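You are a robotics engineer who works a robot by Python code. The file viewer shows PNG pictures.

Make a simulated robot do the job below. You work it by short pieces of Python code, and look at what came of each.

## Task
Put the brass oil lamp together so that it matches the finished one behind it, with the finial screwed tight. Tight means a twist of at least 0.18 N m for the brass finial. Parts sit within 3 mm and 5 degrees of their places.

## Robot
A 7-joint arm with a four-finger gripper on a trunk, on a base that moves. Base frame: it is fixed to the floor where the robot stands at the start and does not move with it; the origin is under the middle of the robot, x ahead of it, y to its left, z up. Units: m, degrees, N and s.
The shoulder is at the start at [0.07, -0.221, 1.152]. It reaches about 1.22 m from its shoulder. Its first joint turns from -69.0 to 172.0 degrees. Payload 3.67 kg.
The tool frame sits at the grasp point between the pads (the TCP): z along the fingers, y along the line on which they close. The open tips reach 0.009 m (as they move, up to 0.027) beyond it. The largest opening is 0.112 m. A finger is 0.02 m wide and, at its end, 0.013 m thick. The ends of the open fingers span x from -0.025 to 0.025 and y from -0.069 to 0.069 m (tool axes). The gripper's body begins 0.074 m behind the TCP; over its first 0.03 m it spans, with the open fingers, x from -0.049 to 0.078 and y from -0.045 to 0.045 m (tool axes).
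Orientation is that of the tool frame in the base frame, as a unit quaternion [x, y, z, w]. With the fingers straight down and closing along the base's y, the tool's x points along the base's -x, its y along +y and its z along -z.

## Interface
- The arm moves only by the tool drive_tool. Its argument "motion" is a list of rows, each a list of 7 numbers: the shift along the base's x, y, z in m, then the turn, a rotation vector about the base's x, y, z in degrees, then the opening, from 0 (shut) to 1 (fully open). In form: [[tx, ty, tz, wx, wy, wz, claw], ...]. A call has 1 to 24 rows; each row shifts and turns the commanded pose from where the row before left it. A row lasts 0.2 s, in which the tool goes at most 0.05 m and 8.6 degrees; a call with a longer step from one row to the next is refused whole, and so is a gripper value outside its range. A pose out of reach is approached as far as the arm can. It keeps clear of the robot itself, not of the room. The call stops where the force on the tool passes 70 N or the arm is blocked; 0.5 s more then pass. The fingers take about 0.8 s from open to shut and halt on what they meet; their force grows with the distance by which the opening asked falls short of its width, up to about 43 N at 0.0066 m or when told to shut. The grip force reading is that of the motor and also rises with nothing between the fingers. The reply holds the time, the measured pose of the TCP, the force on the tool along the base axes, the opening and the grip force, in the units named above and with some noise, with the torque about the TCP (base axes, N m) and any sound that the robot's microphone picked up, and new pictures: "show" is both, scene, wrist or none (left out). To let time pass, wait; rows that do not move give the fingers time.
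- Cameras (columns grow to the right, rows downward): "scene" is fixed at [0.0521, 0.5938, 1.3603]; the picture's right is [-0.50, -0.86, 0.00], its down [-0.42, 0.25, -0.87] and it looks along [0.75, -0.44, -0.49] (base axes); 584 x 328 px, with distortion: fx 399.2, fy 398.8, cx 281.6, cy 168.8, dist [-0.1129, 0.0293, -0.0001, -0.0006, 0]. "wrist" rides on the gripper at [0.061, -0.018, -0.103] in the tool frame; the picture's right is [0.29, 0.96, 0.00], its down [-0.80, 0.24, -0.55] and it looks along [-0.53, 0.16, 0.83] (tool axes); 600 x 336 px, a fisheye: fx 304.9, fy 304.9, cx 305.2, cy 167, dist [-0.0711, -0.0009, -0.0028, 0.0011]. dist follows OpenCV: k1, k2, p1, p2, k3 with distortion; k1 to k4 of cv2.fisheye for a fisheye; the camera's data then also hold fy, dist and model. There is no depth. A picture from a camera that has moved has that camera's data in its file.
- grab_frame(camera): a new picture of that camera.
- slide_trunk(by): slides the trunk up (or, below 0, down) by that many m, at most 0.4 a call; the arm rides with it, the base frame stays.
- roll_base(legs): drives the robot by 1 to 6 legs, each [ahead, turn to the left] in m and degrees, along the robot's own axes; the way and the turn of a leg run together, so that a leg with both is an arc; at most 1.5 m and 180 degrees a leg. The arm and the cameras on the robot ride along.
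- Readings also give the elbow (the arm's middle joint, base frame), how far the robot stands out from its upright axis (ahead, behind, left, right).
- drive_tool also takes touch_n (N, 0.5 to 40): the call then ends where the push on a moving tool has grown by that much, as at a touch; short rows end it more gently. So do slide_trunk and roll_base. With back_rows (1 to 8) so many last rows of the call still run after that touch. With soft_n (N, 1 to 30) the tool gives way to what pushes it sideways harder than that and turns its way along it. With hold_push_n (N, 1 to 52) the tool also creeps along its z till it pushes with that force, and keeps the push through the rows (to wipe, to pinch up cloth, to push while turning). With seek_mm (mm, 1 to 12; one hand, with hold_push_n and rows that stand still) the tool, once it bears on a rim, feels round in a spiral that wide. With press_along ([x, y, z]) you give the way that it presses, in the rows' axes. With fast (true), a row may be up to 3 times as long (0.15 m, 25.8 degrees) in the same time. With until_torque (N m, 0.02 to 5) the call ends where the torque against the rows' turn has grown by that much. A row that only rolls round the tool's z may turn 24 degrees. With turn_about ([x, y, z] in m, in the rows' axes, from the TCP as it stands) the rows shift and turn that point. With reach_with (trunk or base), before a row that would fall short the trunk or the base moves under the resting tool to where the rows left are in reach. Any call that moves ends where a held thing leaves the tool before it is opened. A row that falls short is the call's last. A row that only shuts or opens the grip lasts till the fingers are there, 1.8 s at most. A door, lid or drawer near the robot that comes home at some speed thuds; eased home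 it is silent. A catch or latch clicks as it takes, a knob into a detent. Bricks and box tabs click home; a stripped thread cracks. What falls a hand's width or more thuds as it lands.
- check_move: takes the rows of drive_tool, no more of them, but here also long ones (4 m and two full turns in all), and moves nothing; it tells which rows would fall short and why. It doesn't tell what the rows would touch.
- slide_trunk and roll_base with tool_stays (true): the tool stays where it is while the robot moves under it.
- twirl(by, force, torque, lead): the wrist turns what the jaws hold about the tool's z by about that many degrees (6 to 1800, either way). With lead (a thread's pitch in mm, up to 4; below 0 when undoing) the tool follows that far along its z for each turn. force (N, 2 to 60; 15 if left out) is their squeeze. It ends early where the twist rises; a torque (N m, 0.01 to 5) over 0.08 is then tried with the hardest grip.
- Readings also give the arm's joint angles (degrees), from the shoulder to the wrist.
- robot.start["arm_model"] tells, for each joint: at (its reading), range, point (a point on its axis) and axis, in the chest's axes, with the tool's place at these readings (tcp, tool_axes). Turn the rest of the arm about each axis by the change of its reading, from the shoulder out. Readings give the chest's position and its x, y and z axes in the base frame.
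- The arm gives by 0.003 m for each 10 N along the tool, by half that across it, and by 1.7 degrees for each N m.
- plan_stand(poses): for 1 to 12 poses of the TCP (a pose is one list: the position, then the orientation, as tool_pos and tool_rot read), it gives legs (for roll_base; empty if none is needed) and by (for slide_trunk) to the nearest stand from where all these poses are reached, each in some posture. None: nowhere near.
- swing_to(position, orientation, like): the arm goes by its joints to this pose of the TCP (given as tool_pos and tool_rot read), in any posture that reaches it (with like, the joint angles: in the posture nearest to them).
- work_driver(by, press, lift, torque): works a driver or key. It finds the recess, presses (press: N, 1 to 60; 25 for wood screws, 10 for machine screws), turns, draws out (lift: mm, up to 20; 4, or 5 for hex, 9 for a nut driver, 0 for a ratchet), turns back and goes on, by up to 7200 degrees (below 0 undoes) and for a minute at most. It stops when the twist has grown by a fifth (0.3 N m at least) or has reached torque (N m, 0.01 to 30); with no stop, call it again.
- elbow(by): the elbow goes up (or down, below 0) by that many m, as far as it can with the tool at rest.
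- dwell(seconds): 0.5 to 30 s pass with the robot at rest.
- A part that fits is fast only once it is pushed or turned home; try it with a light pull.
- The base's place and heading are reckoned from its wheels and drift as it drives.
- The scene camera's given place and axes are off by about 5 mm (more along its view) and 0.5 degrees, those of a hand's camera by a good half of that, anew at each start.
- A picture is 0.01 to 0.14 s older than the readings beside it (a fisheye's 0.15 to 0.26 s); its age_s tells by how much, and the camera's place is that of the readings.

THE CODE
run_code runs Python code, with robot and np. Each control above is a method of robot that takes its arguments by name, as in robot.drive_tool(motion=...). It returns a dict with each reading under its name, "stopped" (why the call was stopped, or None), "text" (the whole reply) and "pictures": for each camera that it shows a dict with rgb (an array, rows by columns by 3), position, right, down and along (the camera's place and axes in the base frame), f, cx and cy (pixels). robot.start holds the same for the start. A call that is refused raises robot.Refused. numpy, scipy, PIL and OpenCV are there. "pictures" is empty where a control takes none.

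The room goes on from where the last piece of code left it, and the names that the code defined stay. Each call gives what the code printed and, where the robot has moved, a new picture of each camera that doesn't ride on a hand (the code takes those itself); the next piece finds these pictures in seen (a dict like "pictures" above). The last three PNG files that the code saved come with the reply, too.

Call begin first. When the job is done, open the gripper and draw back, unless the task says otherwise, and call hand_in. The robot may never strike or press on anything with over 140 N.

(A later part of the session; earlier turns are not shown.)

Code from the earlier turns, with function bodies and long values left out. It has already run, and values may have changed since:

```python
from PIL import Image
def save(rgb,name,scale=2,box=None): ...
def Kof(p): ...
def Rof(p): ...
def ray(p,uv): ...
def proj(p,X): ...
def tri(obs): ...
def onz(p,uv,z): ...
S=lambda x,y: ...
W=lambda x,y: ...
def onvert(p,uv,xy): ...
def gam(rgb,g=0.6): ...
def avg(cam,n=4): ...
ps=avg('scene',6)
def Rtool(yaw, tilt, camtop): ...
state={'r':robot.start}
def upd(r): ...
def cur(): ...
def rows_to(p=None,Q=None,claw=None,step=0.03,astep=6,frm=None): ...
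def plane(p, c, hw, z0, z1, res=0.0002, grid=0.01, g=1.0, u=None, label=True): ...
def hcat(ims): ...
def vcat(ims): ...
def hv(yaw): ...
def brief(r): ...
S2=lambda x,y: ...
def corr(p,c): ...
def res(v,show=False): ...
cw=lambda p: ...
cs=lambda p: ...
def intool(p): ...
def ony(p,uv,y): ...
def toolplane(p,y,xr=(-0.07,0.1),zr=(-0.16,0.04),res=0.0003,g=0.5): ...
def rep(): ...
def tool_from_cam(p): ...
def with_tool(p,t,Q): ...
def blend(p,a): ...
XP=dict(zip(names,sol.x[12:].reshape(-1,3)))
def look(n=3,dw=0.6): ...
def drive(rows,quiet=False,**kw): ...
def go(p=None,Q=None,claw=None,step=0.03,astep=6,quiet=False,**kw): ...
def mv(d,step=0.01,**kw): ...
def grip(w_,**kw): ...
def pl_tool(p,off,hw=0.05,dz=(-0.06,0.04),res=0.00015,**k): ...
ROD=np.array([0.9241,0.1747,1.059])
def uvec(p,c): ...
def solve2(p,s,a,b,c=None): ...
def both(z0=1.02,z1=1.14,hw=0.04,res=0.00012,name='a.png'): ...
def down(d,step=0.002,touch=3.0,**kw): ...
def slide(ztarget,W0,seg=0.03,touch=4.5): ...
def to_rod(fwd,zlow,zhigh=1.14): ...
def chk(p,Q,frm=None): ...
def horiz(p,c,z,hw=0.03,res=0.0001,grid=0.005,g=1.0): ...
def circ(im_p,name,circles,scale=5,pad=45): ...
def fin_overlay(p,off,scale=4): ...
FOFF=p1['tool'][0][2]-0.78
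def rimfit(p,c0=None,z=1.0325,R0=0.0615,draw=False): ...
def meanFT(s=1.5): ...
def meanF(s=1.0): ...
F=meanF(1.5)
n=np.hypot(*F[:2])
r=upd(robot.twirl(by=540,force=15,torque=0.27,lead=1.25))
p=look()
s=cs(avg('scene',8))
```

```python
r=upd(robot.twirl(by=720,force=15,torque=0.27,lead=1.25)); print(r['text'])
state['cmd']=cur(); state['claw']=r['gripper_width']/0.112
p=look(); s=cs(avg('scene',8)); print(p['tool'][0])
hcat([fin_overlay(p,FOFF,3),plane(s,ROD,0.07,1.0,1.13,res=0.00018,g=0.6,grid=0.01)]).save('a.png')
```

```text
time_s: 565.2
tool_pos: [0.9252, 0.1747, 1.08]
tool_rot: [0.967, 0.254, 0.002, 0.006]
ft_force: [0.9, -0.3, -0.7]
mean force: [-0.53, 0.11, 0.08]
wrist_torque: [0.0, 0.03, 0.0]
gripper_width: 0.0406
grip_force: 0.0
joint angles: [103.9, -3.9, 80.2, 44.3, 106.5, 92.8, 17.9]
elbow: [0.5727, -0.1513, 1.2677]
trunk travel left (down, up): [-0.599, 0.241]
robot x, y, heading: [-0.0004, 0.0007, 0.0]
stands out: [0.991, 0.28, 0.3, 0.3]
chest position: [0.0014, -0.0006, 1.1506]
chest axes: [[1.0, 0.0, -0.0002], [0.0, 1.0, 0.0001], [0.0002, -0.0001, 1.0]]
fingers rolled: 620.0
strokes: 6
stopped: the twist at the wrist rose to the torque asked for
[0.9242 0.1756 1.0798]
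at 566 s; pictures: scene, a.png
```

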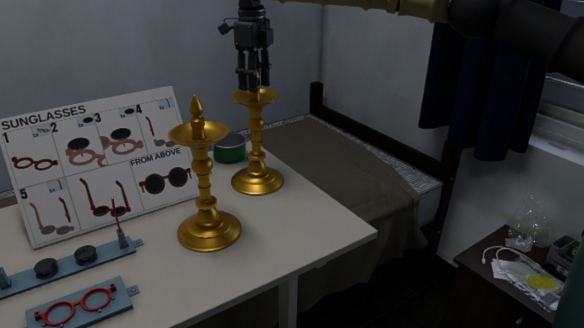

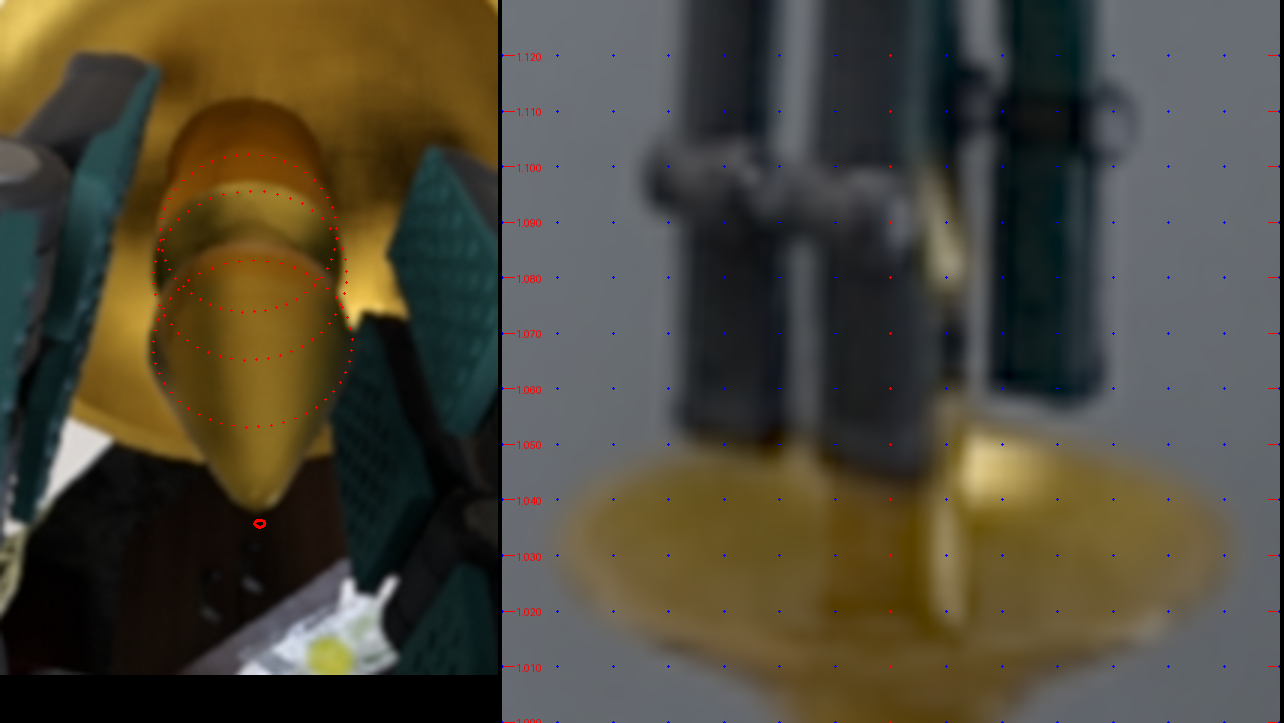

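```python
def meanT(n=6):
    L=[upd(robot.dwell(seconds=0.5)) for _ in range(n)]
    return np.mean([l['wrist_torque'] for l in L],0),np.mean([l['ft_force'] for l in L],0)
T0,F0=meanT(); print('open',T0,F0)
grip(0.031); grip(0.025); grip(0.0)
print('shut',*meanT(4))
for i in range(14):
    r=drive([[0,0,0,0,0,-0.3,0]],quiet=True)
    T,F=meanT(4); print(i,'j7',state['r']['joint angles'][6],'T',T-T0,'F',F)
    if T[2]-T0[2]>0.22: break
```

```text
open [-0.0017  0.0083  0.0033] [0.3667 0.0333 0.35  ]
t 569.4 p [0.9252 0.1748 1.0799] tilt 0.1 yaw -150.6 roll 0.7 F [0.4, 0.4, -0.2] T [0.02, 0.0, 0.01] w 0.0309 g 0.1 stop None
t 570.0 p [0.9249 0.1749 1.0805] tilt 0.1 yaw -150.6 roll 0.7 F [0.4, 0.3, -0.2] T [0.02, 0.0, 0.02] w 0.0263 g 6.8 stop None
t 570.8 p [0.9249 0.1749 1.0805] tilt -0.0 yaw -150.7 roll 0.7 F [-0.6, 0.1, 0.9] T [0.02, 0.01, 0.02] w 0.0263 g 41.1 stop None
shut [0.0325 0.0175 0.0075] [-0.6    0.3    0.775]
0 j7 17.9 T [-0.0108 -0.0008  0.0117] F [-1.225  0.1    0.6  ]
1 j7 18.3 T [-0.0033 -0.0308  0.1392] F [ 2.75  -0.475  1.3  ]
2 j7 18.7 T [-0.0058 -0.0133  0.0967] F [ 2.5   -0.8    1.225]
3 j7 19.0 T [ 0.0092 -0.0333  0.1092] F [ 2.175 -0.85   1.5  ]
4 j7 19.3 T [ 0.0242 -0.0233  0.1267] F [ 2.8  -0.65  1.75]
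5 j7 19.7 T [ 0.0242 -0.0558  0.1067] F [ 3.    -0.225  1.35 ]
6 j7 19.8 T [ 0.0217 -0.0483  0.0642] F [ 3.    -0.225  1.5  ]
7 j7 20.1 T [ 0.0467 -0.0158  0.0967] F [-0.45  0.6   0.65]
8 j7 20.4 T [ 0.0142 -0.0083  0.1167] F [-1.05  0.25  0.35]
9 j7 20.7 T [-0.0133 -0.0083  0.1117] F [-0.525  0.075  1.05 ]
10 j7 21.1 T [ 0.0017 -0.0208  0.1217] F [-0.75  0.45  1.05]
11 j7 21.4 T [ 0.0017 -0.0158  0.0992] F [-0.9    0.375  0.3  ]
12 j7 21.8 T [-0.0208 -0.0233  0.1517] F [-1.15  0.2   1.35]
13 j7 21.8 T [ 0.0042 -0.0133  0.0767] F [-0.75   0.225  1.3  ]
at 606 s; pictures: scene
```

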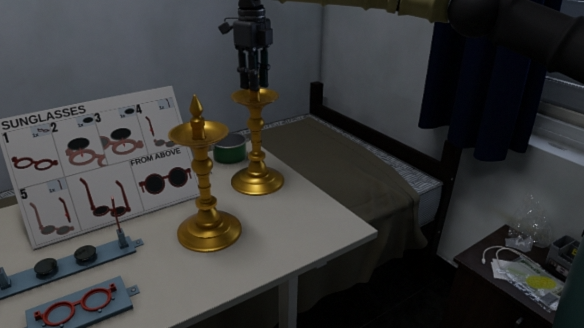

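```python
print([ (upd(robot.dwell(seconds=0.5))['wrist_torque'][2]) for _ in range(8)])
r=drive([[0,0,0,0,0,-1.0,0]]*10,until_torque=0.14); print(r['text'])
print([ (upd(robot.dwell(seconds=0.5))['wrist_torque'][2],state['r']['joint angles'][6]) for _ in range(10)])
```

```text
[-0.01, 0.09, 0.03, 0.0, 0.06, 0.08, 0.02, 0.06]
t 610.6 p [0.9249 0.1749 1.0805] tilt 0.1 yaw -155.0 roll 0.8 F [-1.6, 0.4, -0.1] T [-0.09, -0.02, -0.03] w 0.0263 g 40.7 stop stopped in row 2: the torque grew by the amount asked; the commanded pose is now the measured one
time_s: 610.6
tool_pos: [0.9249, 0.1749, 1.0805]
tool_rot: [0.976, 0.216, 0.001, 0.007]
ft_force: [-1.6, 0.4, -0.1]
wrist_torque: [-0.09, -0.02, -0.03]
gripper_width: 0.0263
grip_force: 40.7
joint angles: [104.0, -4.0, 80.0, 44.1, 106.8, 92.9, 22.2]
elbow: [0.5737, -0.1505, 1.2688]
joints allow a turn about the tool's z of: [150.0, -190.0]
trunk travel left (down, up): [-0.599, 0.241]
robot x, y, heading: [-0.0004, 0.0007, 0.0]
stands out: [0.996, 0.28, 0.3, 0.3]
chest position: [0.0013, -0.0006, 1.1506]
chest axes: [[1.0, 0.0, -0.0002], [0.0, 1.0, 0.0001], [0.0002, -0.0001, 1.0]]
stopped in row 2: the torque grew by the amount asked; the commanded pose is now the measured one
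[(-0.05, 22.1), (-0.04, 22.1), (-0.03, 22.1), (-0.05, 22.1), (-0.03, 22.1), (-0.04, 22.1), (0.0, 22.1), (-0.02, 22.1), (-0.04, 22.1), (-0.06, 22.0)]
at 616 s; pictures: scene
```

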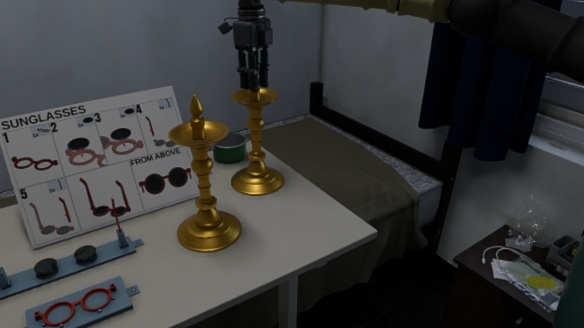

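```python
print(meanT(4))
r=drive([[0,0,0,0,0,-1.0,0]]*12,until_torque=0.28); print(r['text'])
print(meanT(3))
```

```text
(array([ 0.0175,  0.0225, -0.0025]), array([-0.5  ,  0.225,  0.45 ]))
t 618.6 p [0.9249 0.1749 1.0805] tilt 0.2 yaw -155.4 roll 0.8 F [-1.4, 0.6, 0.1] T [-0.03, 0.0, -0.17] w 0.0263 g 40.8 stop stopped in row 3: the torque grew by the amount asked; the commanded pose is now the measured one
time_s: 618.6
tool_pos: [0.9249, 0.1749, 1.0805]
tool_rot: [0.977, 0.213, 0.0, 0.007]
ft_force: [-1.4, 0.6, 0.1]
wrist_torque: [-0.03, 0.0, -0.17]
gripper_width: 0.0263
grip_force: 40.8
joint angles: [104.0, -4.0, 80.0, 44.0, 106.9, 92.9, 22.6]
elbow: [0.5726, -0.147, 1.2686]
joints allow a turn about the tool's z of: [150.0, -190.0]
trunk travel left (down, up): [-0.599, 0.241]
robot x, y, heading: [-0.0004, 0.0007, 0.0]
stands out: [0.996, 0.28, 0.3, 0.3]
chest position: [0.0013, -0.0006, 1.1506]
chest axes: [[1.0, 0.0, -0.0001], [0.0, 1.0, 0.0001], [0.0001, -0.0001, 1.0]]
stopped in row 3: the torque grew by the amount asked; the commanded pose is now the measured one
(array([ 0.    , -0.0233, -0.0733]), array([-0.7333,  0.8333,  0.2333]))
at 620 s; pictures: scene
```

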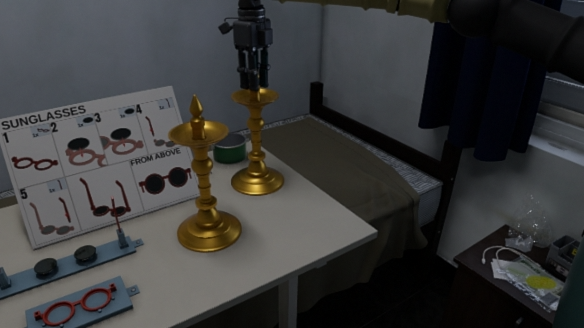

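```python
r=drive([[0,0,0,0,0,-0.35,0]]*3)
grip(0.05)
mv([0,0,0.085],step=0.008)
go([0.80,0.15,1.17],Rtool(-60,0,False),step=0.02,astep=8)
go([0.72,0.15,1.15],Rtool(10,0,False),step=0.02,astep=8)
go([0.70,0.14,1.03],Rtool(10,50,False),claw=1.0,step=0.02)
pA=look(4); s=cs(avg('scene',8))
go([0.72,0.14,0.93],Rtool(10,50,False),step=0.02)
pB=look(4)
go([0.56,0.20,1.0],Rtool(5,50,False),step=0.02)
go([0.55,0.35,1.03],Rtool(5,50,False),step=0.02)
pC=look(4)
go([0.57,0.35,0.93],Rtool(5,50,False),step=0.02)
pD=look(4)
REF=XP['reftip']
hcat([plane(pA,ROD,0.07,0.93,1.125,res=0.0002),plane(pC,REF,0.07,0.93,1.125,res=0.0002)]).save('a.png')
hcat([plane(pB,ROD,0.07,0.77,0.99,res=0.0002),plane(pD,REF,0.07,0.77,0.99,res=0.0002)]).save('b.png')
```

```text
t 621.2 p [0.9249 0.1749 1.0805] tilt 0.0 yaw -155.6 roll 0.7 F [-1.8, -0.5, 1.6] T [-0.05, -0.03, 0.23] w 0.0263 g 40.6 stop None
t 621.7 p [0.9253 0.1745 1.0801] tilt 0.2 yaw -156.2 roll 0.8 F [0.0, 0.1, -0.3] T [-0.01, -0.01, 0.0] w 0.0496 g 0.1 stop None
t 624.3 p [0.9262 0.176  1.165 ] tilt 0.2 yaw -156.2 roll 0.8 F [0.1, 0.4, -0.4] T [-0.02, 0.01, 0.01] w 0.0496 g 0.2 stop None
t 627.4 p [0.8009 0.1502 1.17  ] tilt -0.5 yaw -59.7 roll -0.0 F [-0.9, 0.3, 0.1] T [0.0, 0.0, 0.02] w 0.0496 g 0.1 stop None
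t 629.6 p [0.7213 0.151  1.1486] tilt -0.1 yaw 10.3 roll 0.0 F [-0.7, -0.9, 0.3] T [-0.02, 0.01, 0.02] w 0.0496 g 0.1 stop None
t 631.8 p [0.7001 0.1415 1.0285] tilt 50.0 yaw 10.0 roll -0.2 F [-0.1, 0.3, -0.5] T [0.02, 0.0, 0.01] w 0.1119 g 0.0 stop None
t 634.0 p [0.7194 0.1417 0.9291] tilt 50.1 yaw 10.0 roll -0.4 F [0.5, -1.0, -0.1] T [0.0, 0.0, 0.01] w 0.1119 g 0.1 stop None
t 637.2 p [0.5602 0.2004 0.9993] tilt 49.7 yaw 5.2 roll -0.4 F [0.9, 0.4, -0.3] T [0.0, 0.02, -0.01] w 0.1119 g 0.0 stop None
t 639.3 p [0.5497 0.3505 1.0289] tilt 49.7 yaw 5.2 roll -0.4 F [0.6, -0.6, 0.3] T [0.02, 0.01, 0.02] w 0.1119 g 0.0 stop None
t 641.4 p [0.5683 0.3514 0.9284] tilt 49.8 yaw 5.2 roll -0.4 F [-0.1, -0.2, -0.3] T [0.0, 0.0, 0.03] w 0.1119 g 0.0 stop None
at 642 s; pictures: scene, a.png, b.png
```

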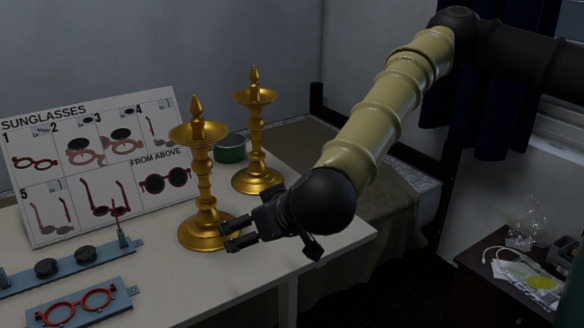

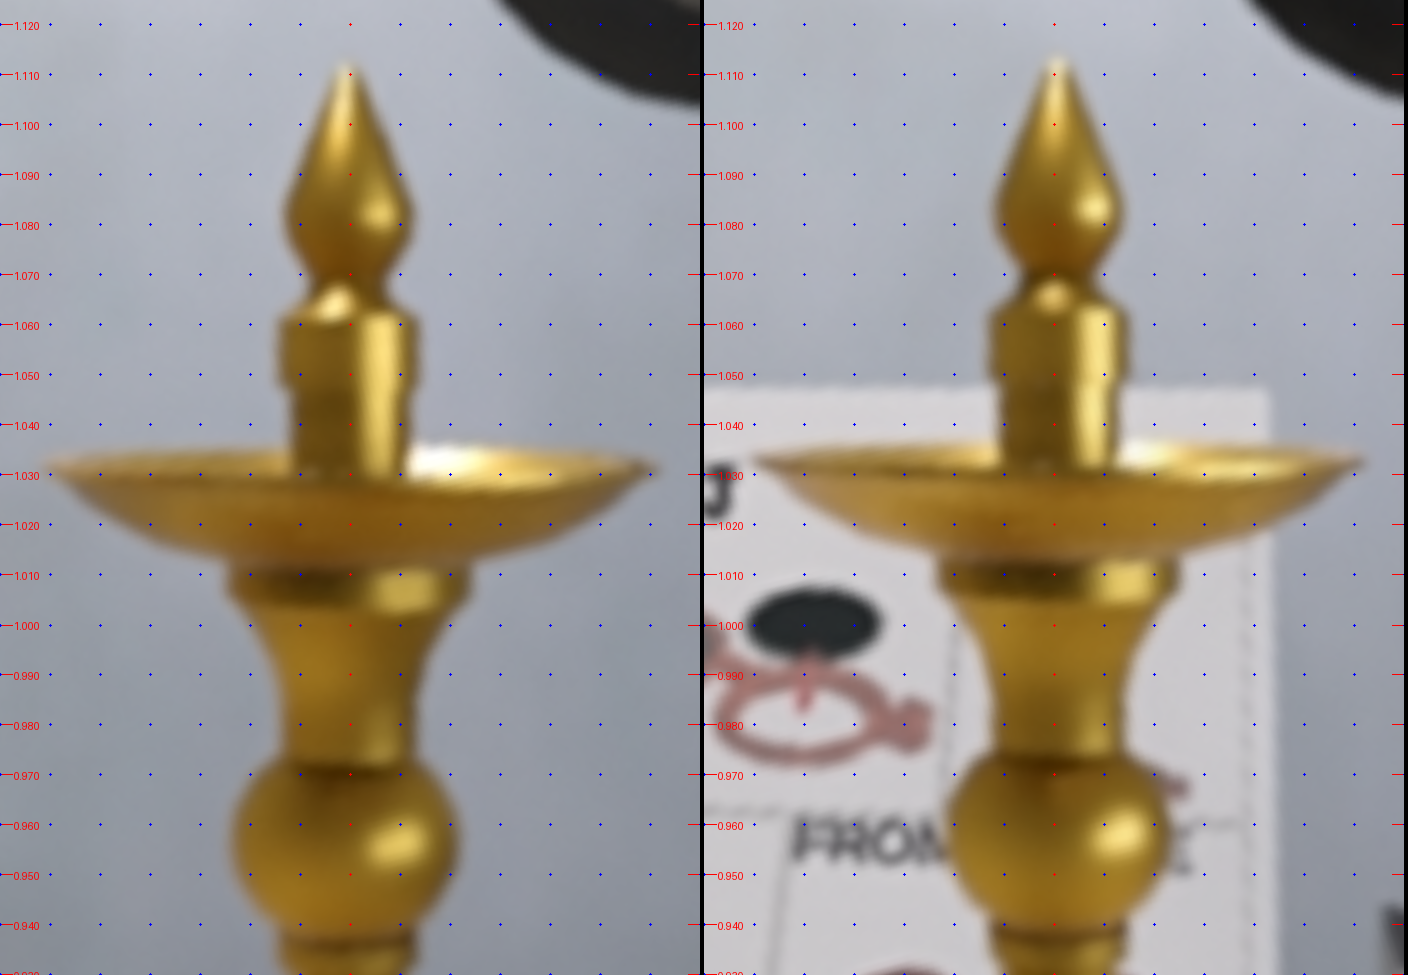

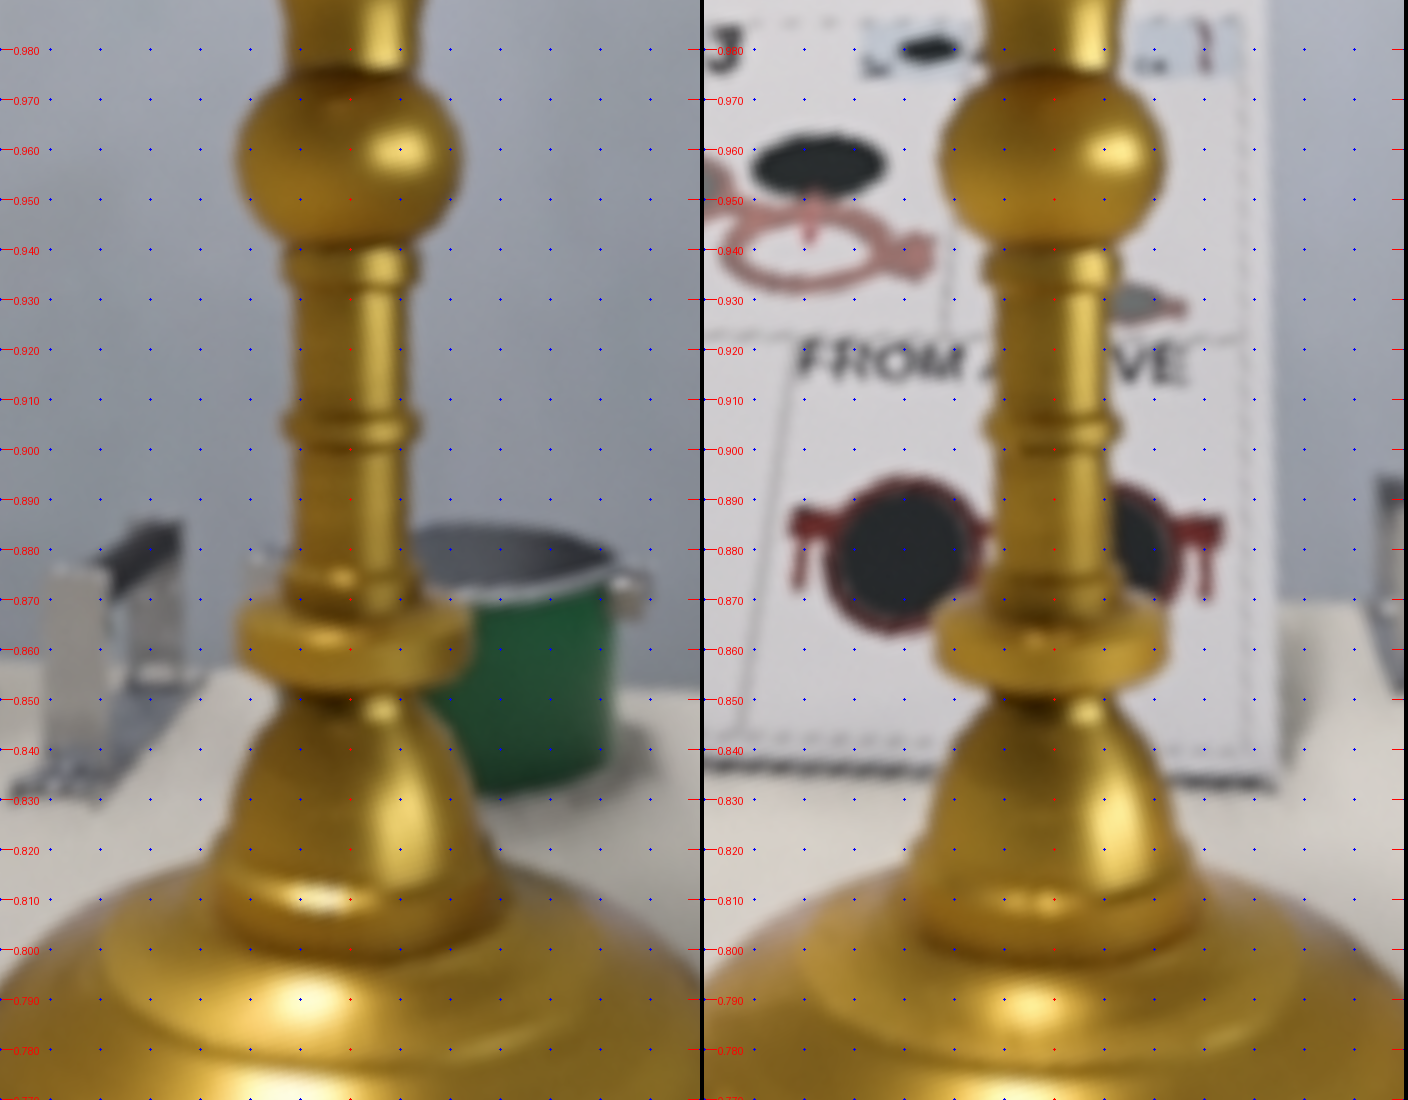

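```python
go([0.46,0.28,1.05],Rtool(0,30,False),step=0.025)
go([0.43,0.264,1.11],Rtool(0,0,False),step=0.025)
s=avg('scene',6)
vcat([Image.fromarray(gam(x['rgb'],0.7)).resize((1168,656),Image.LANCZOS) for x in (ps,s)]).save('a.png')
```

```text
t 644.2 p [0.4586 0.28   1.0485] tilt 29.7 yaw 0.3 roll -0.1 F [0.1, 0.4, 0.2] T [-0.01, 0.02, -0.02] w 0.1119 g 0.1 stop None
t 645.9 p [0.4308 0.2636 1.1073] tilt -0.2 yaw 0.6 roll -0.2 F [-0.6, 1.4, 0.0] T [0.0, -0.02, 0.0] w 0.1119 g 0.1 stop None
at 646 s; pictures: scene, a.png
```

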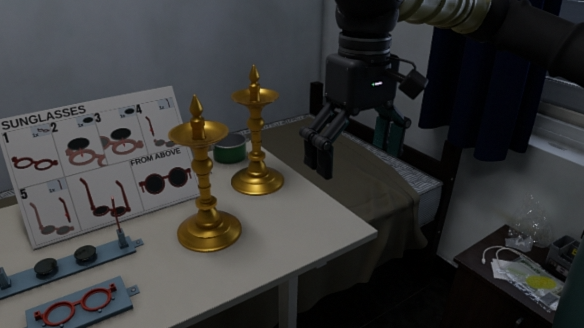

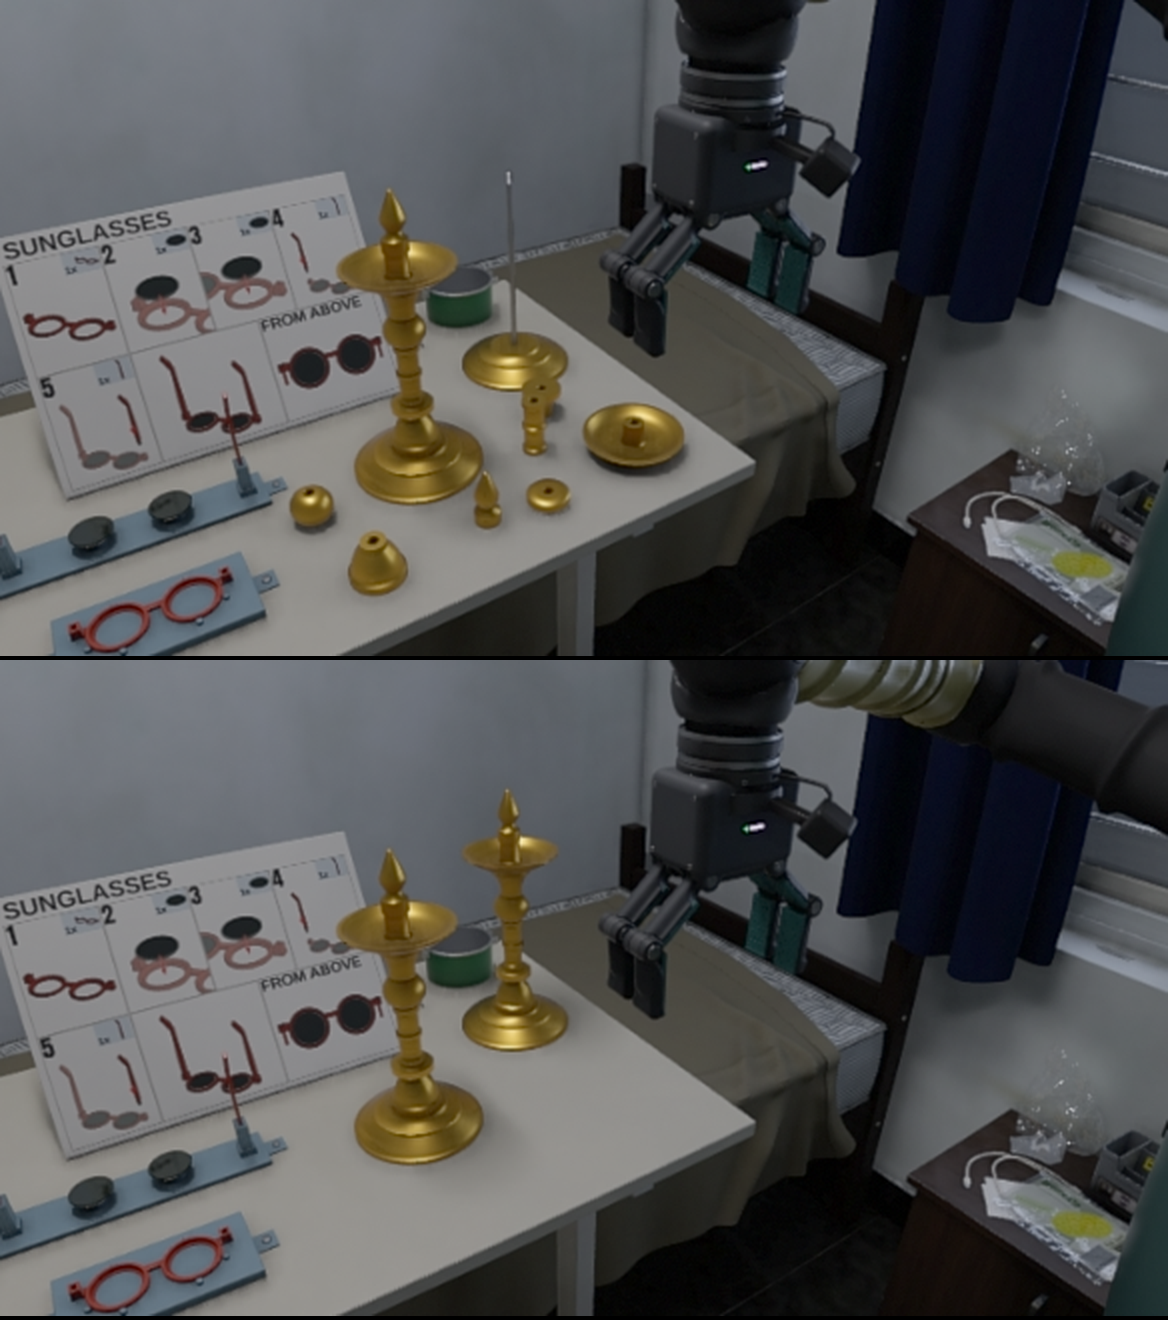

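Request:
hand_in()

```text
Handed in.
```

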